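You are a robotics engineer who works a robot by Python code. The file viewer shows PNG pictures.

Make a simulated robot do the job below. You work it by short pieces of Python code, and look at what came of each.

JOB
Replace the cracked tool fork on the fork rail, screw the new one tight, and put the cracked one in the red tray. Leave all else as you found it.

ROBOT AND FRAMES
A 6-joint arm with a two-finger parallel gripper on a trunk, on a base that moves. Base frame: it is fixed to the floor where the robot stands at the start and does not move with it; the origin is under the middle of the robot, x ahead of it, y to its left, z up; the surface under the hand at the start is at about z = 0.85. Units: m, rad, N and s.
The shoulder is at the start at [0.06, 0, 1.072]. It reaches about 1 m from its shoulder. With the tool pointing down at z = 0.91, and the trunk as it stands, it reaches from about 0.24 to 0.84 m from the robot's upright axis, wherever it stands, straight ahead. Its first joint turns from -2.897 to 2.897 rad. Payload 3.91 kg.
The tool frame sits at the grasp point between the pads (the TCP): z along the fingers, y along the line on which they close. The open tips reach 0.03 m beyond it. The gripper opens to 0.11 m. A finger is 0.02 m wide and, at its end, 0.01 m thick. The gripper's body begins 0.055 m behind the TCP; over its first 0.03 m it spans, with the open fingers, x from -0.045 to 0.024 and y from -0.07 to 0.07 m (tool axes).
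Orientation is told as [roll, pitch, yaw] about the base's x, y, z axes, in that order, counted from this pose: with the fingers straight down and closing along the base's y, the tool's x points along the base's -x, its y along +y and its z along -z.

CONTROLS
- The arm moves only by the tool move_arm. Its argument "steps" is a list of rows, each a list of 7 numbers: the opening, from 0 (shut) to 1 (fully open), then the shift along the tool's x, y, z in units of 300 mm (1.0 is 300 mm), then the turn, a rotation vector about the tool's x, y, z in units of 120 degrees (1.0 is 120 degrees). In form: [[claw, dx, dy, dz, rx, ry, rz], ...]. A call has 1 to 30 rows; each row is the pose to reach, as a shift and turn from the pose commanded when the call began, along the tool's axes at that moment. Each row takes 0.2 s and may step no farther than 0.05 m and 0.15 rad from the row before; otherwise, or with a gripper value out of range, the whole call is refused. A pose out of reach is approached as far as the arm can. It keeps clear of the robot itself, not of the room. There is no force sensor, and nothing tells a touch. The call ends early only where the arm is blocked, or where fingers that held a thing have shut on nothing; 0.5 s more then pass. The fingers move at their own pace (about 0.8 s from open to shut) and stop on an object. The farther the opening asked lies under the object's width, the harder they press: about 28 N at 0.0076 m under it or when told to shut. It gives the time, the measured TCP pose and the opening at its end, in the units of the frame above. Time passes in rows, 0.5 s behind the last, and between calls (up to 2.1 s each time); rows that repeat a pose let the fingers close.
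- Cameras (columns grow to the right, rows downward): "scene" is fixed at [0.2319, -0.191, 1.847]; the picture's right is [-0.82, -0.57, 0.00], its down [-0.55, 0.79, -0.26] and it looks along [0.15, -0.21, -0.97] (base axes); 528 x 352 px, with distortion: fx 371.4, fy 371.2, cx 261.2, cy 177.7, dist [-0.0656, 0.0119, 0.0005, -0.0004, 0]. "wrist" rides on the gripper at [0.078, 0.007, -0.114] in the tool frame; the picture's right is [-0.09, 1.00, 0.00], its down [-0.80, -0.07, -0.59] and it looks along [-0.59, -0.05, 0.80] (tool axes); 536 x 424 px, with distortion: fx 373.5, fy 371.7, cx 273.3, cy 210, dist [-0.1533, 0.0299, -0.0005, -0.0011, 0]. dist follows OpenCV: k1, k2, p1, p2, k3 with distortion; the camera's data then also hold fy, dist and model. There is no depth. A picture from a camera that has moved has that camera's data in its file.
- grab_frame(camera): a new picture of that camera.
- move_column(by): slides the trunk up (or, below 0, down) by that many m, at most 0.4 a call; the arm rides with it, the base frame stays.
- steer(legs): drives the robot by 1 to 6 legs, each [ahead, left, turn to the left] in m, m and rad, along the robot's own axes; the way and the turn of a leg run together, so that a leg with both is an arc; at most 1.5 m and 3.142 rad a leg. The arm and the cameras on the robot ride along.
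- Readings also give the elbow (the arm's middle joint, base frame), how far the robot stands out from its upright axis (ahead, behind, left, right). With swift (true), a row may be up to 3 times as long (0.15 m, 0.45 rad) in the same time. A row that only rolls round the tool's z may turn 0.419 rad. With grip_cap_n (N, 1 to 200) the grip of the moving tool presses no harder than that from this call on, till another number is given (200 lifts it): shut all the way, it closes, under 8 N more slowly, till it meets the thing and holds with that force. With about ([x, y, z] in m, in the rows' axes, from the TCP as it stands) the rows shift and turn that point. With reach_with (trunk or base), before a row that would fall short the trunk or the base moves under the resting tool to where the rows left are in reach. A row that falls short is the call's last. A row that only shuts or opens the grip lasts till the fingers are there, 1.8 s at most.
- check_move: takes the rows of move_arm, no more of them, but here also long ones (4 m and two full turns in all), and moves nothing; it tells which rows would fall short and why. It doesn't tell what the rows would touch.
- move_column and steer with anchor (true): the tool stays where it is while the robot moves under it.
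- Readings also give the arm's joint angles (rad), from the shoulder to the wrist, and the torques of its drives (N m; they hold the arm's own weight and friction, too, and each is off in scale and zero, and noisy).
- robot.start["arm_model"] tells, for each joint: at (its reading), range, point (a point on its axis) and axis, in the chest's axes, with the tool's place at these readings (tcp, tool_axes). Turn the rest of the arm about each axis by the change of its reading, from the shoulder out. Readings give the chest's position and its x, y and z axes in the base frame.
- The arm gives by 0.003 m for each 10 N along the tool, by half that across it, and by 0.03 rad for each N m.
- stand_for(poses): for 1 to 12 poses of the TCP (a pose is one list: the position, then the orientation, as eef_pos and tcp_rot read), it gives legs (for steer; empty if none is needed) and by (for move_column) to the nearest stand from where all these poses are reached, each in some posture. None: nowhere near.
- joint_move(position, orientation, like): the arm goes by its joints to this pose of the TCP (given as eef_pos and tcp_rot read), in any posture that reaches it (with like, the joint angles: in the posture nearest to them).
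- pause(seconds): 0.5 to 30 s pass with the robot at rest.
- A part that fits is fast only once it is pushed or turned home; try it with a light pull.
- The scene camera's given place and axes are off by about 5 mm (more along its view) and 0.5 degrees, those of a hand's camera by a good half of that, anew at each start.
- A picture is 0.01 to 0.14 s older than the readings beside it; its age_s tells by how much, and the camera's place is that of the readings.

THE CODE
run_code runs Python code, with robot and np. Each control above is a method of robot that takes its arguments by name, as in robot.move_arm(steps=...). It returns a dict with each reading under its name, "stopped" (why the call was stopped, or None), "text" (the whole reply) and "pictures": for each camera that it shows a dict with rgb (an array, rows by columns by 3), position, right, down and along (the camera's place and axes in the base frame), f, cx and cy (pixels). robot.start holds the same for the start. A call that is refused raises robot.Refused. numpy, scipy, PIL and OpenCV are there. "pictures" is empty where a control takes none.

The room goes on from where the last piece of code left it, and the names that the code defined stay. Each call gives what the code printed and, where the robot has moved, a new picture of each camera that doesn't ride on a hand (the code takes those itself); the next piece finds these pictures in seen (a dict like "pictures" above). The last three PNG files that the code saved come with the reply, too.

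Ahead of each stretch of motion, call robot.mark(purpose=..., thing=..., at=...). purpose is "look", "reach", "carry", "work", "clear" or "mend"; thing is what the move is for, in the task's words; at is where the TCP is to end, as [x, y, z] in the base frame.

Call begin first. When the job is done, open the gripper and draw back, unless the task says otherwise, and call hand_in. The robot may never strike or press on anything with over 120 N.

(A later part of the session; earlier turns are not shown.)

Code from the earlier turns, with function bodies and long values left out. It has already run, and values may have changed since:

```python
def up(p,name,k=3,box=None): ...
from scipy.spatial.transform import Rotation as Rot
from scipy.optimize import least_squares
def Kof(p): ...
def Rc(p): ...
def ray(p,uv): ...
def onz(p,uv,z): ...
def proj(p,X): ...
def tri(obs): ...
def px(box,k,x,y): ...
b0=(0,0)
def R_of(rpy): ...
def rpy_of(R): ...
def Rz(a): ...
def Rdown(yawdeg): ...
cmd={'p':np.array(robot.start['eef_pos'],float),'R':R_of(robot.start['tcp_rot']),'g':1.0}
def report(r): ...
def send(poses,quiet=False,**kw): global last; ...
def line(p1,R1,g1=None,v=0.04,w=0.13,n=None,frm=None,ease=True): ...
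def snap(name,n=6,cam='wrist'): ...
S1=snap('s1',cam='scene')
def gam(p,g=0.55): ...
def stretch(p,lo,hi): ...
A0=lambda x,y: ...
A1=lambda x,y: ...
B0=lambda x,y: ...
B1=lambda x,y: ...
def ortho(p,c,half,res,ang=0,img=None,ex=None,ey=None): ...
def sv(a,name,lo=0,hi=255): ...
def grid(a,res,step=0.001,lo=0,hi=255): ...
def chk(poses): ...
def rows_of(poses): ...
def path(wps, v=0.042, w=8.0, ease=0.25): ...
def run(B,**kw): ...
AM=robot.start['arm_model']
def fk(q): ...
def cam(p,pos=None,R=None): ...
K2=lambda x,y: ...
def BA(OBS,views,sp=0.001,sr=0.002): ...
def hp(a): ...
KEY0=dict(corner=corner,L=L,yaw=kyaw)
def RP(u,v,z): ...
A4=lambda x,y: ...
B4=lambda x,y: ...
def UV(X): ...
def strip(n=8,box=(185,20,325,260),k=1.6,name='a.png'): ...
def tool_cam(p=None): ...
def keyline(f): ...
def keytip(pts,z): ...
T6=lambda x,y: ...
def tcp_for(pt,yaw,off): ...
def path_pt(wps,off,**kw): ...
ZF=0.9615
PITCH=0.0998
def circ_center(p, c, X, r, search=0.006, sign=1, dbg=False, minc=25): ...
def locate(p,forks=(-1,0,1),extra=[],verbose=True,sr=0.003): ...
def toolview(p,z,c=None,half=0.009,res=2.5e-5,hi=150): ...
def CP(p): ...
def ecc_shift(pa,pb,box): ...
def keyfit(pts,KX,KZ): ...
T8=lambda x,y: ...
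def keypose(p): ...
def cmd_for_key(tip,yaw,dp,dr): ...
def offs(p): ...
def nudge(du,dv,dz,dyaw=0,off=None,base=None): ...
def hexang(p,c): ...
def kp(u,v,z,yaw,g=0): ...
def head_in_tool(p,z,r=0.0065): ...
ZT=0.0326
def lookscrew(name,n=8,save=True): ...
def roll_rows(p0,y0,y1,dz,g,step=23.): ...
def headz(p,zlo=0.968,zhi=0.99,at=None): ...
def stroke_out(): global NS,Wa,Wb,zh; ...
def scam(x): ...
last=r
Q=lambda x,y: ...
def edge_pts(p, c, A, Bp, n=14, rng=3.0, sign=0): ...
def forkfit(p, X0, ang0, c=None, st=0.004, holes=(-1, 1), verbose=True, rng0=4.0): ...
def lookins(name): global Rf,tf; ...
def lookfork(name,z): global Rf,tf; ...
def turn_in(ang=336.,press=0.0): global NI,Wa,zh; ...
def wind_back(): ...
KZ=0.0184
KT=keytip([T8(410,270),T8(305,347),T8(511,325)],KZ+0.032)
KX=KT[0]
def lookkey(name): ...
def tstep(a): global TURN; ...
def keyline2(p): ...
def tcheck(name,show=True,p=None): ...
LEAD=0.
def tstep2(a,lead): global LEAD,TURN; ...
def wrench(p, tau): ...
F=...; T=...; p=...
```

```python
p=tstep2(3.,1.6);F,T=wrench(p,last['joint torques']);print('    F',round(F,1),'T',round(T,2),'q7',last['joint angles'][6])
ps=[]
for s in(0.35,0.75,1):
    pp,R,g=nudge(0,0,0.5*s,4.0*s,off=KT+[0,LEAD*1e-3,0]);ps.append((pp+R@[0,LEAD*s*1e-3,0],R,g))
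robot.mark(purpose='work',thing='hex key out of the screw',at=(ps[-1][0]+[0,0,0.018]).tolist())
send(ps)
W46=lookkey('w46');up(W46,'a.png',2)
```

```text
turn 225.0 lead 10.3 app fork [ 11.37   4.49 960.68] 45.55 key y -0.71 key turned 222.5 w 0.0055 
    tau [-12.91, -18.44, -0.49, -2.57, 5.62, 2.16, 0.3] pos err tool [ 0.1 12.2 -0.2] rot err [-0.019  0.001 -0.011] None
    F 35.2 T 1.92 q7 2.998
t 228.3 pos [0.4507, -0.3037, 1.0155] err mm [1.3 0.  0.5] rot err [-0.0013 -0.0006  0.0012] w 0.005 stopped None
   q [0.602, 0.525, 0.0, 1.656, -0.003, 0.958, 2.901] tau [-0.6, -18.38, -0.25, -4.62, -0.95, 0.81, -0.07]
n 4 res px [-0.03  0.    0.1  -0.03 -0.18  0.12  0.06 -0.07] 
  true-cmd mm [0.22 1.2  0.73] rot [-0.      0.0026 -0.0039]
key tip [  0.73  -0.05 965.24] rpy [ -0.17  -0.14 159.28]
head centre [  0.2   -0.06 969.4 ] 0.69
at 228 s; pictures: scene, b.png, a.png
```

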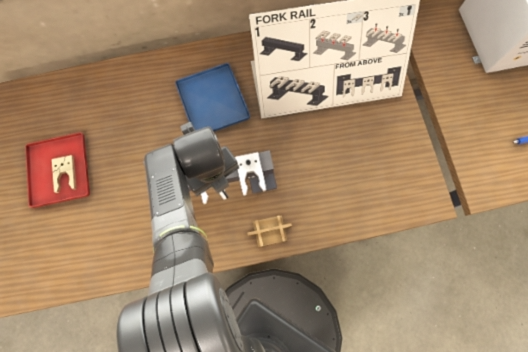

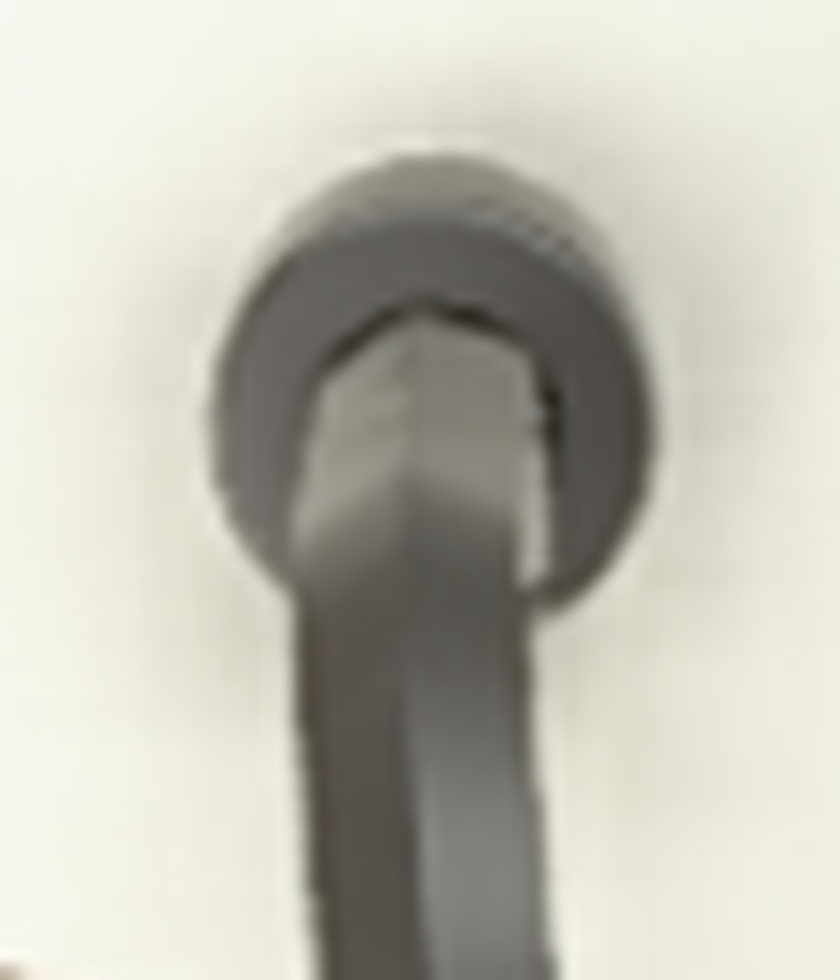

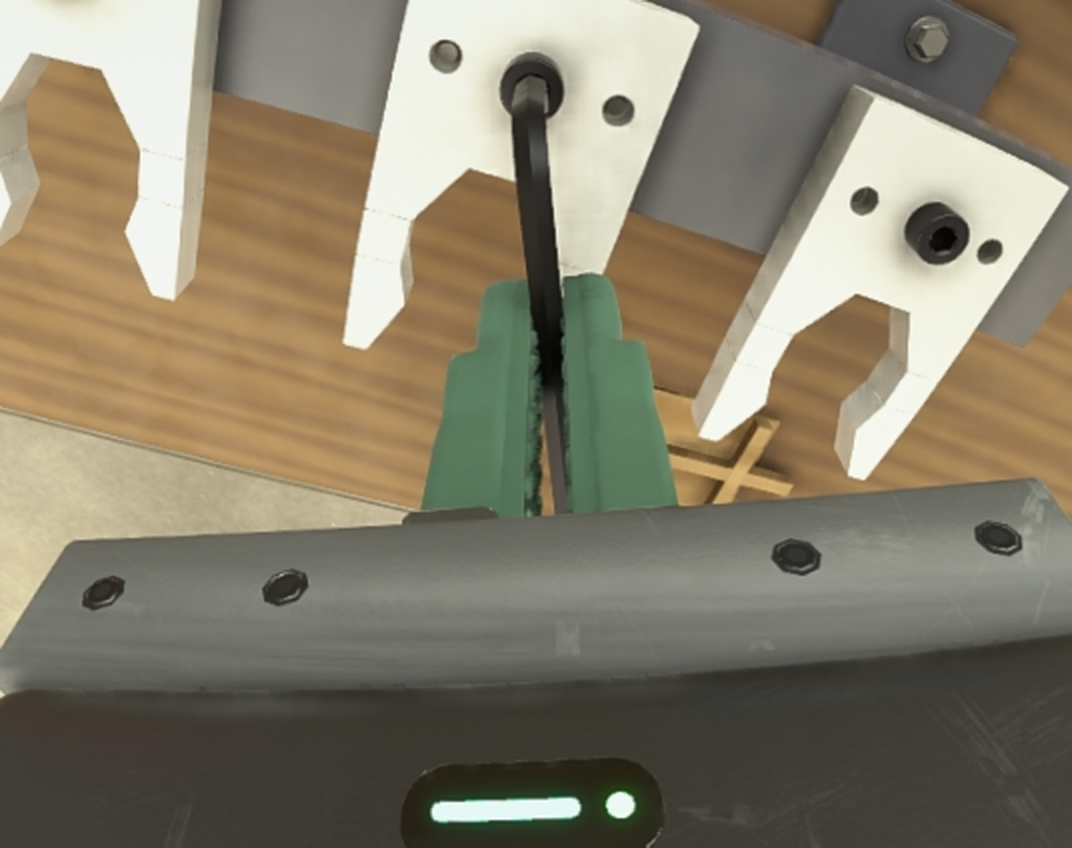

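```python
robot.mark(purpose='carry',thing='hex key',at=[0.215,-0.55,0.89])
send([nudge(0,0,2),nudge(0,0,6),nudge(0,0,12),nudge(-8,-6,20),nudge(-24,-20,24)])
W47=snap('w47',16);locate(W47);zh=headz(W47);print('head z',zh,[headz(W47,at=RP(f*PITCH,0.0001,0)) for f in(-1,)],hexang(W47,RP(0,0,zh)));up(W47,'a.png',2.5)
tf,Rf=forkfit(W47,RP(0,0,ZF),46.45,c=CP(W47));print(UV(tf))
BASE=np.array([0.0645,-0.002,1.0705])
def ik(p,R,q0):
    idx=[0,1,3,4,5,6]
    def full(x): q=np.zeros(7);q[idx]=x;return q
    def res(x): f,Rf=fk(full(x));return np.r_[f+BASE-p,0.3*Rot.from_matrix(Rf@R.T).as_rotvec()]
    return full(least_squares(res,np.array(q0)[idx]).x)
ZTAB=0.8486
stip0=KEY0['corner']+0.032*np.cross(KEY0['L'],[0,0,1])+[0.001,0.001,0]
def laypose(H,roll=25,pitch=8):
    h=np.array([np.cos(np.radians(H)),np.sin(np.radians(H)),0])
    R=Rot.from_rotvec(-h*np.radians(roll)).as_matrix()@Rdown(H)@Rot.from_rotvec([0,np.radians(pitch),0]).as_matrix()
    hexc=np.array([[KX+0.00346*np.cos(a),0.00346*np.sin(a),KZ+0.032] for a in np.radians(np.arange(0,360,60))])
    p=stip0-R@[KX,0,KZ+0.032];p[2]=ZTAB-(hexc@R.T)[:,2].min();return p,R
for H in(112,117,122,127,132):
    p,R=laypose(H);q=ik(p,R,[1.3,0.9,0,1.3,0,0.9,2.9])
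    fing=min((p+R@[x,y,ZT])[2] for x in(-.01,.01) for y in(-.016,.016))-ZTAB
    print(H,p,'z',R[:,2].round(2),'q',q.round(2),'finger',round(fing*1e3,1),'long tip',round(((p+R@[KX-0.09,0,KZ+0.0034])[2]-ZTAB)*1e3,1))
```

```text
t 230.2 pos [0.4479, -0.3349, 1.0394] err mm [0.5 0.  0.4] rot err [-0.0021  0.0029  0.0002] w 0.005 stopped None
   q [0.661, 0.529, 0.0, 1.566, -0.003, 1.049, 2.838] tau [-0.68, -18.08, -0.18, -6.83, -1.11, -0.02, -0.02]
n 5 res px [-0.   -0.09  0.18  0.   -0.12  0.15 -0.13  0.08  0.12 -0.15] 
  true-cmd mm [-0.64 -0.15  0.8 ] rot [-0.0021  0.0044  0.0033]
head z 0.9692999999999998 [np.float64(0.9690999999999999)] (np.float64(40.8), np.float64(1.43))
fork [ 0.4911 -0.3188  0.9615] ang 46.55 tilt [-0.001  -0.0001] nE 48 nH 2 rms 0.26 [ 0.6 -0.5  0.2 -0.2]
[ -0.0626  -0.0997 961.499 ]
112 [ 0.2157 -0.5434  0.8897] z [ 0.44  0.03 -0.9 ] q [1.47 0.94 0.   1.31 0.57 0.96 2.54] finger 3.8 long tip 15.8
117 [ 0.2123 -0.5468  0.8897] z [ 0.44  0.07 -0.9 ] q [1.47 0.96 0.   1.27 0.55 1.01 2.48] finger 3.8 long tip 15.8
122 [ 0.2092 -0.5504  0.8897] z [ 0.43  0.1  -0.9 ] q [1.48 0.97 0.   1.23 0.52 1.07 2.42] finger 3.8 long tip 15.8
127 [ 0.2064 -0.5543  0.8897] z [ 0.42  0.14 -0.9 ] q [1.48 0.99 0.   1.2  0.5  1.12 2.36] finger 3.8 long tip 15.8
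132 [ 0.2039 -0.5584  0.8897] z [ 0.4   0.18 -0.9 ] q [1.48 1.01 0.   1.16 0.47 1.17 2.3 ] finger 3.8 long tip 15.8
at 230 s; pictures: scene, a.png
```

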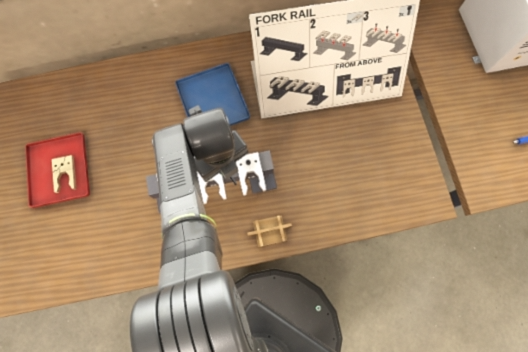

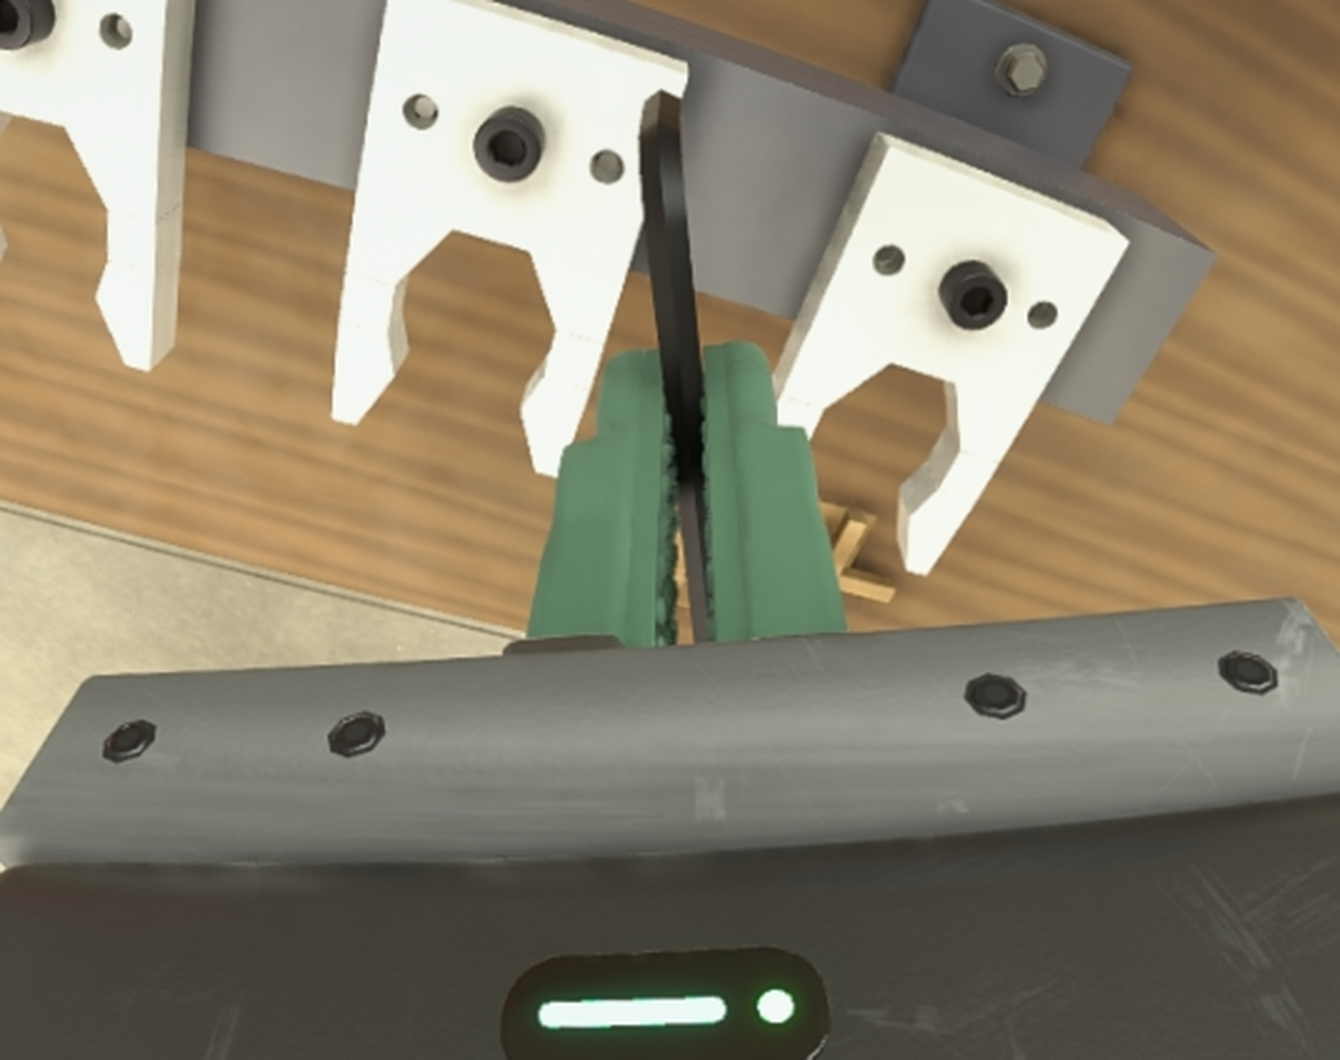

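```python
pl,Rl=laypose(117);pl=pl-np.array([0.0005,0.001,0.0])
p0,Ra=cmd['p'].copy(),cmd['R'].copy();rv=Rot.from_matrix(Ra.T@Rl).as_rotvec()
cmd['yaw']=0.
B=path([list(RP(-0.2,0.03,1.04))+[25,0],list(pl+[0.012,0.012,0.06])+[47,0],list(pl+[0,0,0.008])+[50,0]],v=0.04,w=6)
ps=[(b[:3],Ra@Rot.from_rotvec(rv*b[3]/50).as_matrix(),0) for b in B]+[(pl+[0,0,0.002],Rl,0),(pl,Rl,0)]
r=robot.check_move(steps=rows_of(ps));print(len(ps),r['text'])
assert 'every row' in r['text']
robot.mark(purpose='carry',thing='hex key',at=pl.tolist())
send(ps)
W48=snap('w48',6);up(W48,'a.png',2.5)
```

```text
13 every row is in reach
t 233.3 pos [0.211, -0.5468, 0.8902] err mm [-0.8  1.   0.5] rot err [0.001  0.0038 0.0019] w 0.005 stopped None
   q [1.473, 0.953, 0.0, 1.272, 0.539, 1.016, 2.484] tau [-0.64, -26.14, -0.19, -5.2, -0.38, 0.13, -0.06]
at 233 s; pictures: scene, a.png
```

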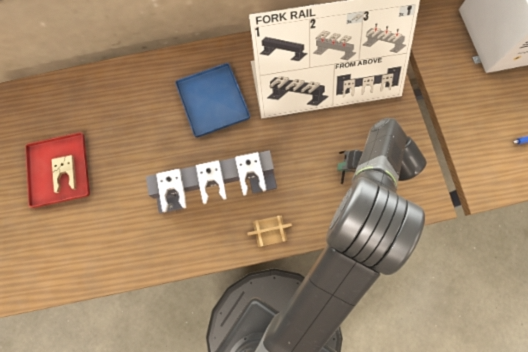

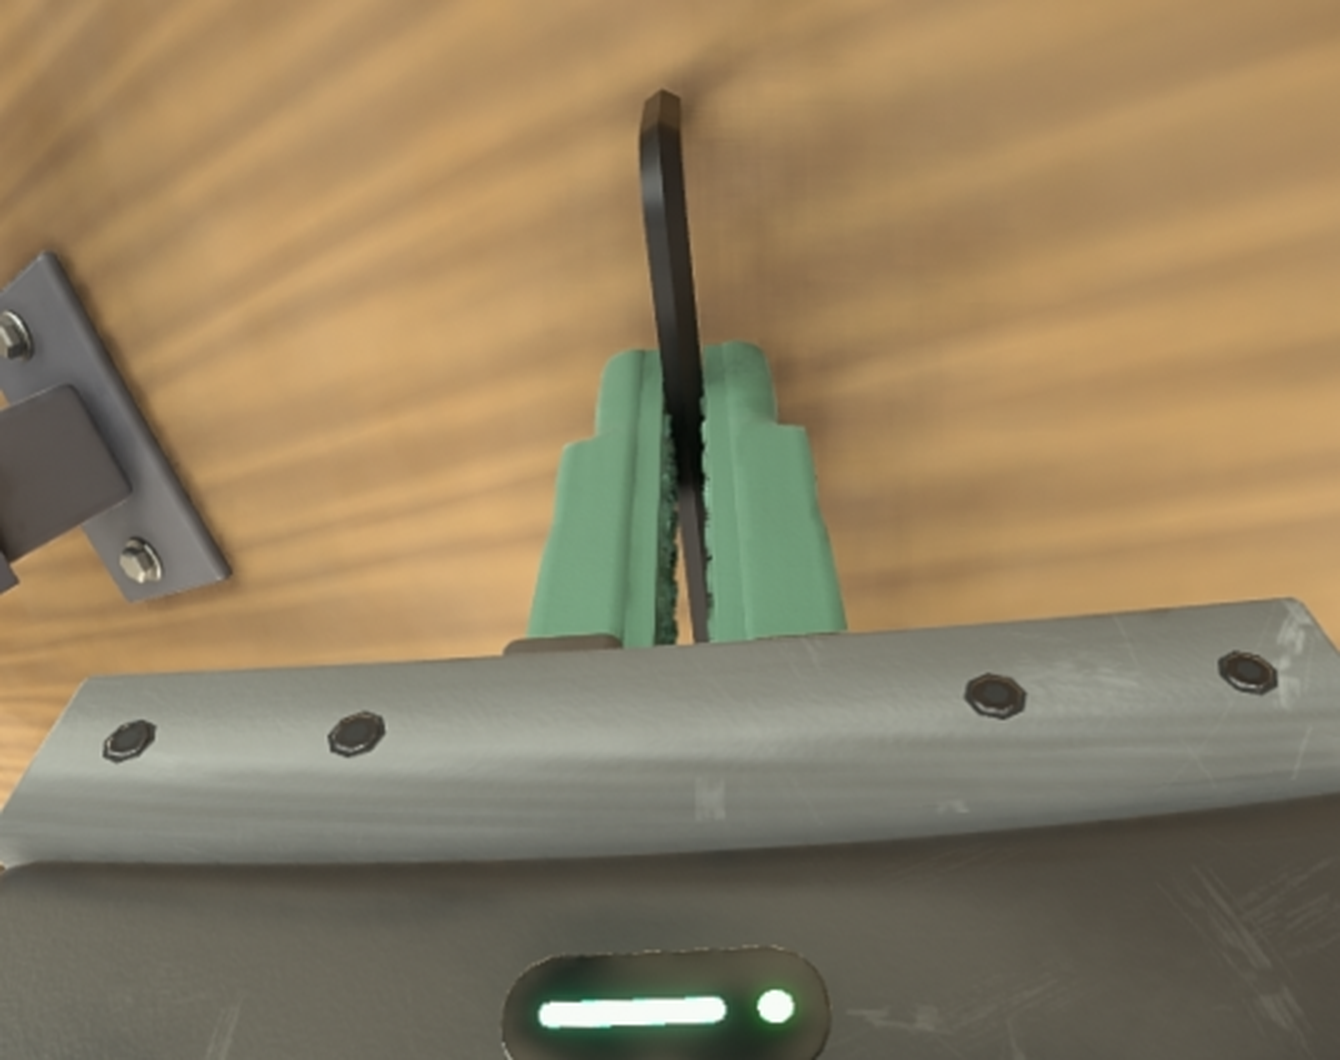

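```python
robot.mark(purpose='clear',thing='hex key',at=(pl+[0,0,0.005]).tolist())
send([(pl,Rl,0.115)]+[(pl+[0,0,0.005*s],Rl,0.115+0.21*s) for s in(0.2,0.4,0.6,0.8,1.0)])
W49=snap('w49',4);up(W49,'a.png',2.5)
```

```text
t 236.3 pos [0.2122, -0.5477, 0.8953] err mm [0.4 0.1 0.6] rot err [ 0.0029 -0.003   0.0048] w 0.036 stopped None
   q [1.473, 0.946, 0.0, 1.271, 0.545, 1.023, 2.484] tau [-1.1, -26.06, -0.36, -5.66, -0.42, 0.14, -0.05]
at 236 s; pictures: scene, a.png
```

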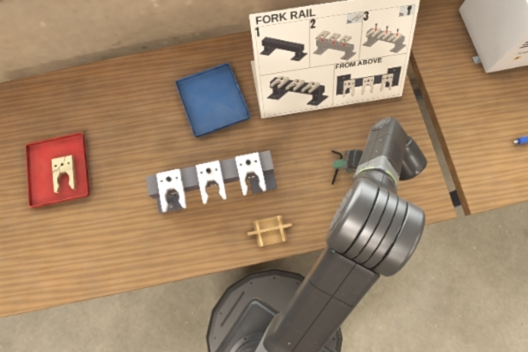

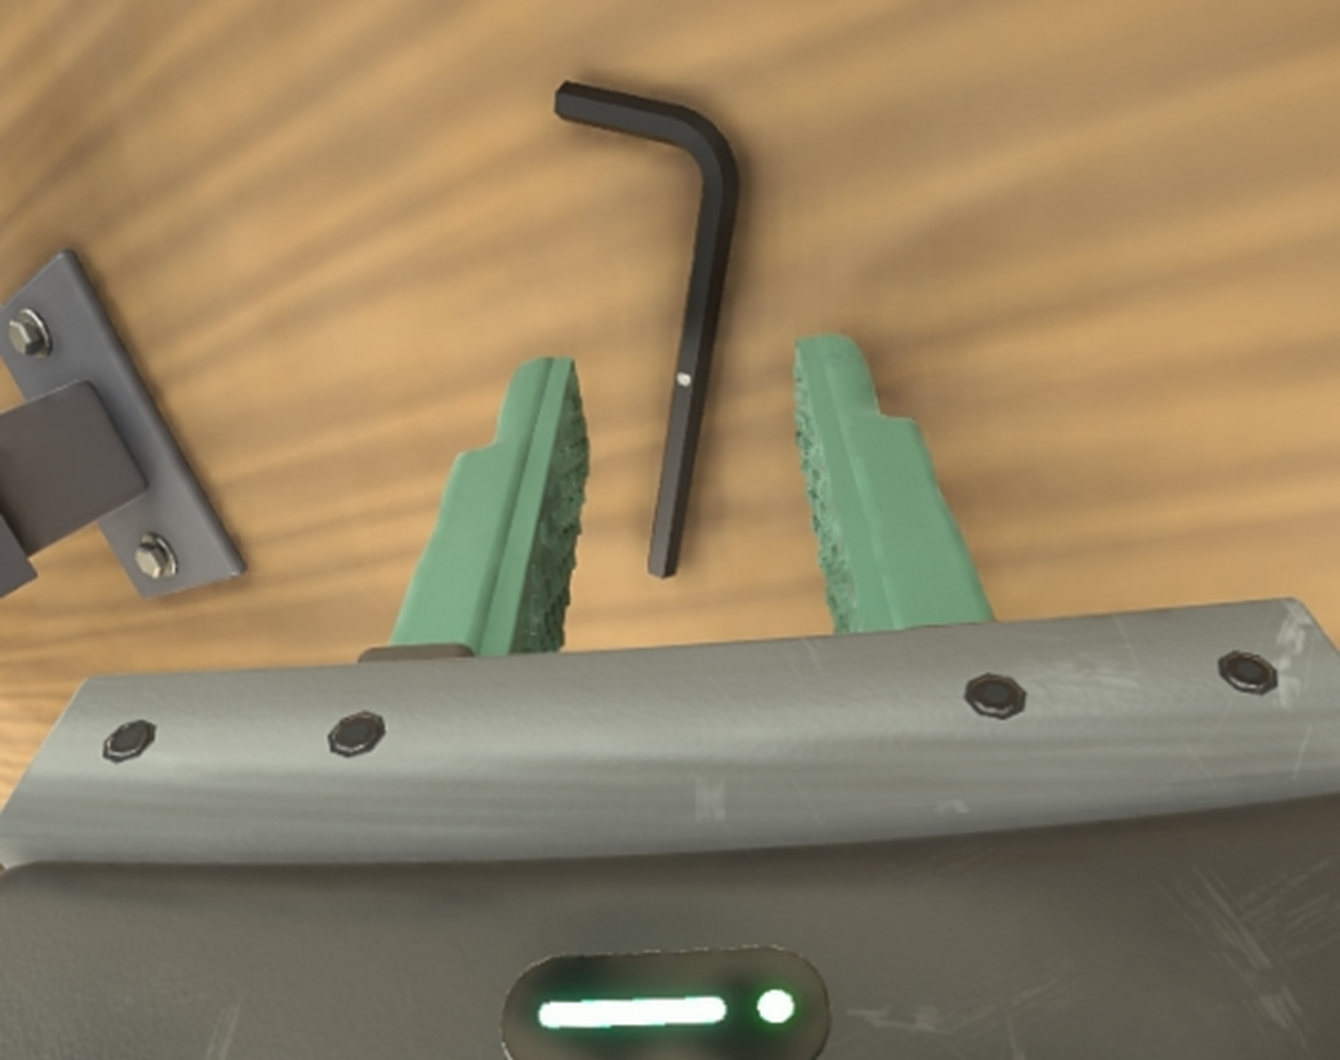

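```python
c=cam(W49);a=onz(c,px(b0,2.5,719,200),0.8546);b=onz(c,px(b0,2.5,659,575),0.8546);stp=onz(c,px(b0,2.5,560,104),0.8546)
print('key heading',np.degrees(np.arctan2(*(b-a)[1::-1])),'was',KEY0['yaw'],'tip shift mm',(stp-stip0)[:2]*1e3)
e=np.array([0.15,-0.47,1.08])
robot.mark(purpose='clear',thing='hex key',at=e.tolist())
p1=cmd['p']+[-0.004,0,0.02]
Re=Rl@Rot.from_rotvec(Rot.from_matrix(Rl.T@Rdown(117)).as_rotvec()).as_matrix()
send([(p1,Rl,0.33)]+line(e,Re,1.0,frm=(p1,Rl,0.33)))
SE=snap('send',cam='scene');up(SE,'a.png',3)
up(np.hstack([S1['rgb'][50:260,15:360],SE['rgb'][50:260,15:360]]),'b.png',2.4)
```

```text
key heading 102.51118561943883 was 97.58092477258697 tip shift mm [18.3747  6.6947]
t 238.2 pos [0.1513, -0.4692, 1.0814] err mm [1.3 0.8 1.4] rot err [-0.0009  0.0063  0.002 ] w 0.11 stopped None
   q [1.368, 0.48, 0.0, 1.504, -0.007, 1.161, 2.873] tau [-1.06, -17.63, 0.2, -7.27, -1.17, 0.14, -0.03]
at 238 s; pictures: scene, a.png, b.png
```

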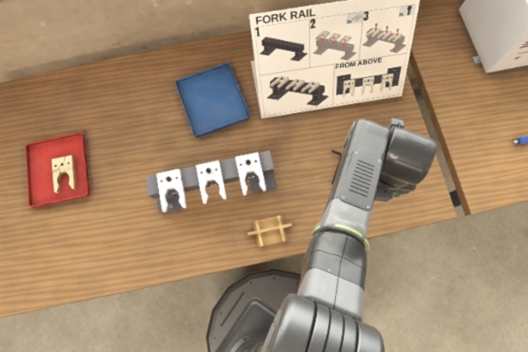

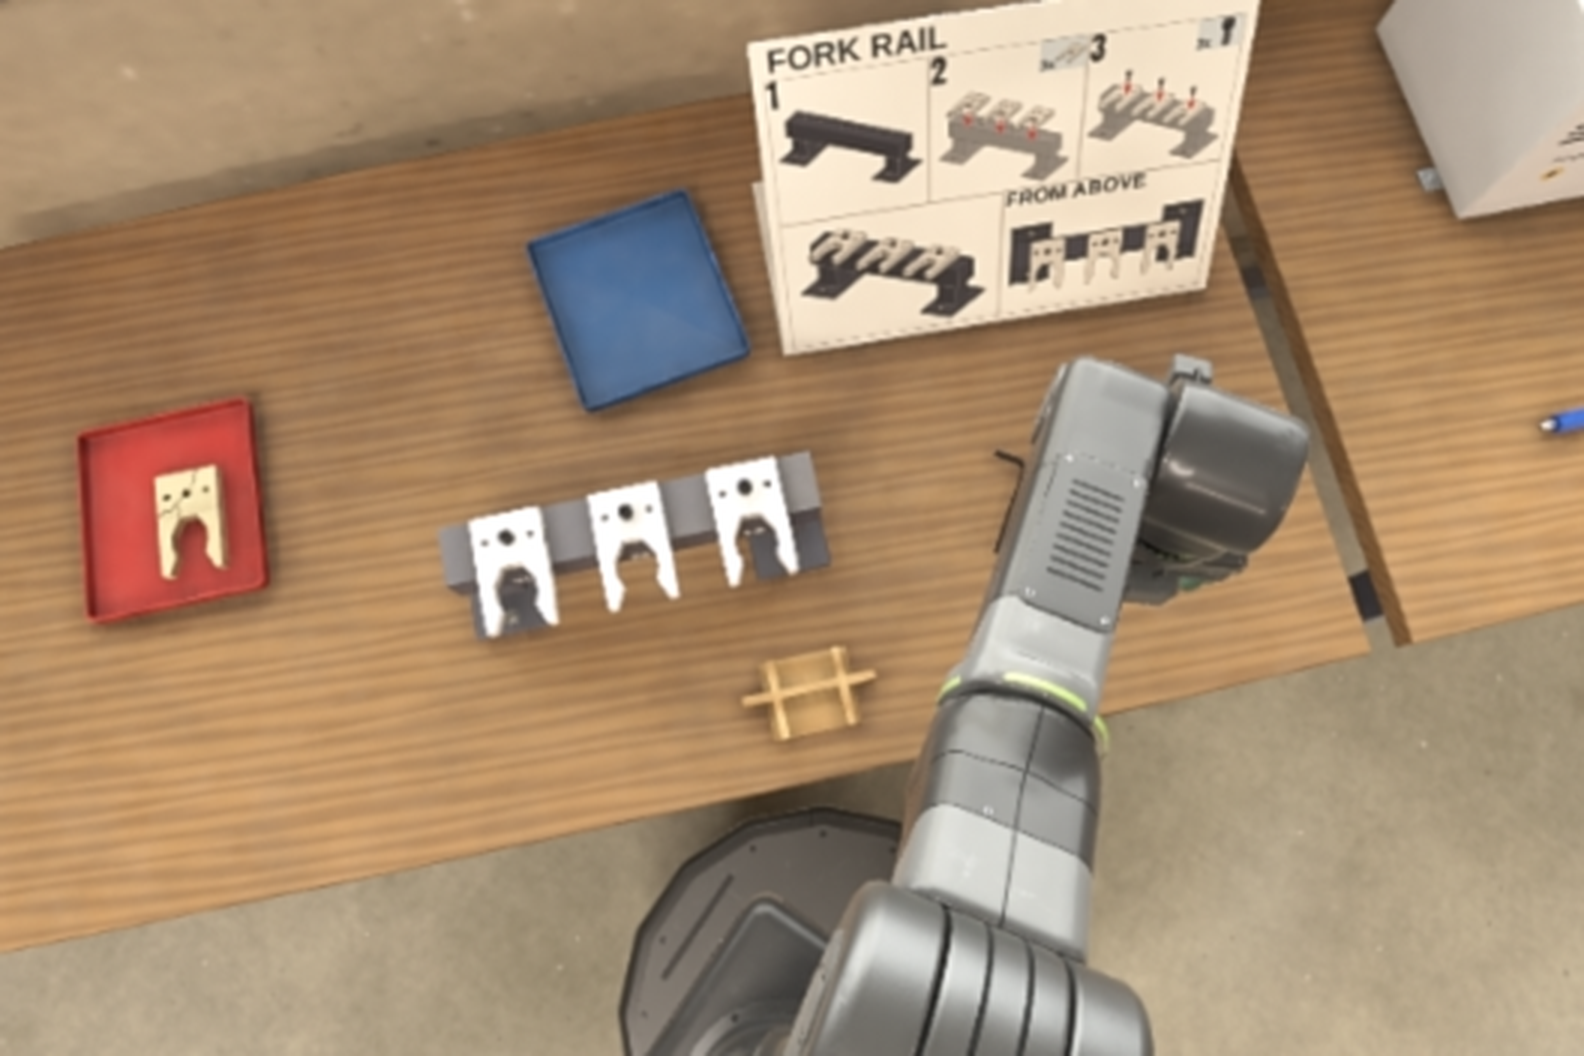

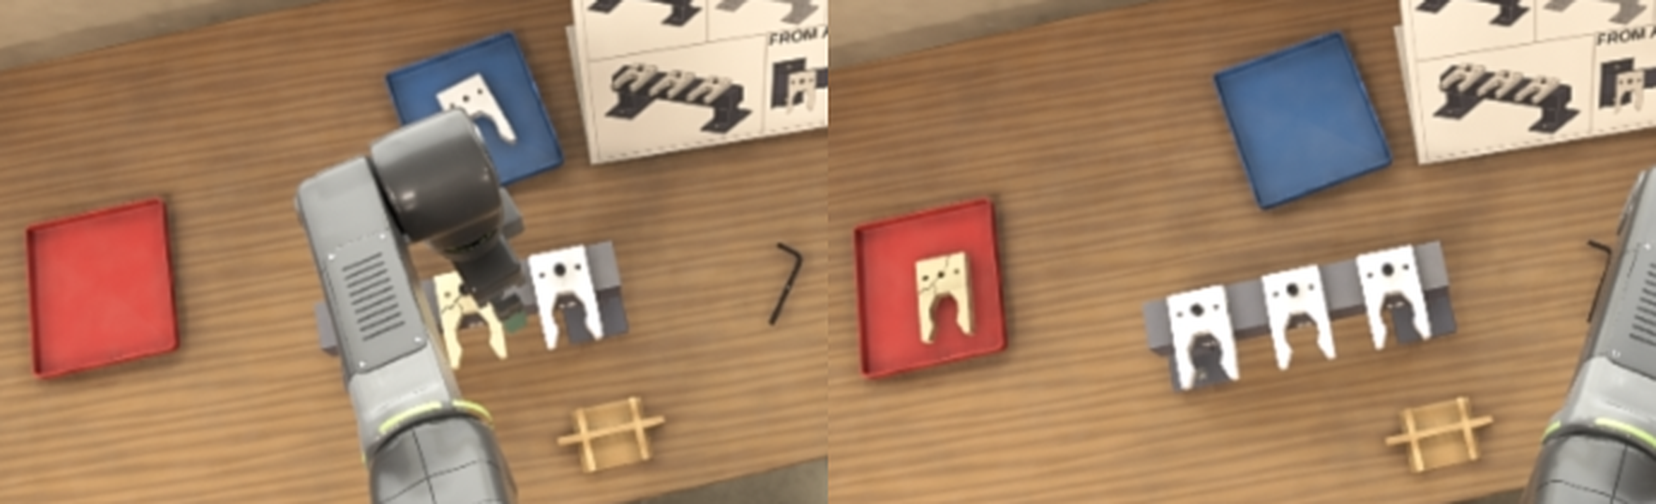

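Request:
hand_in()

```text
Handed in.
```

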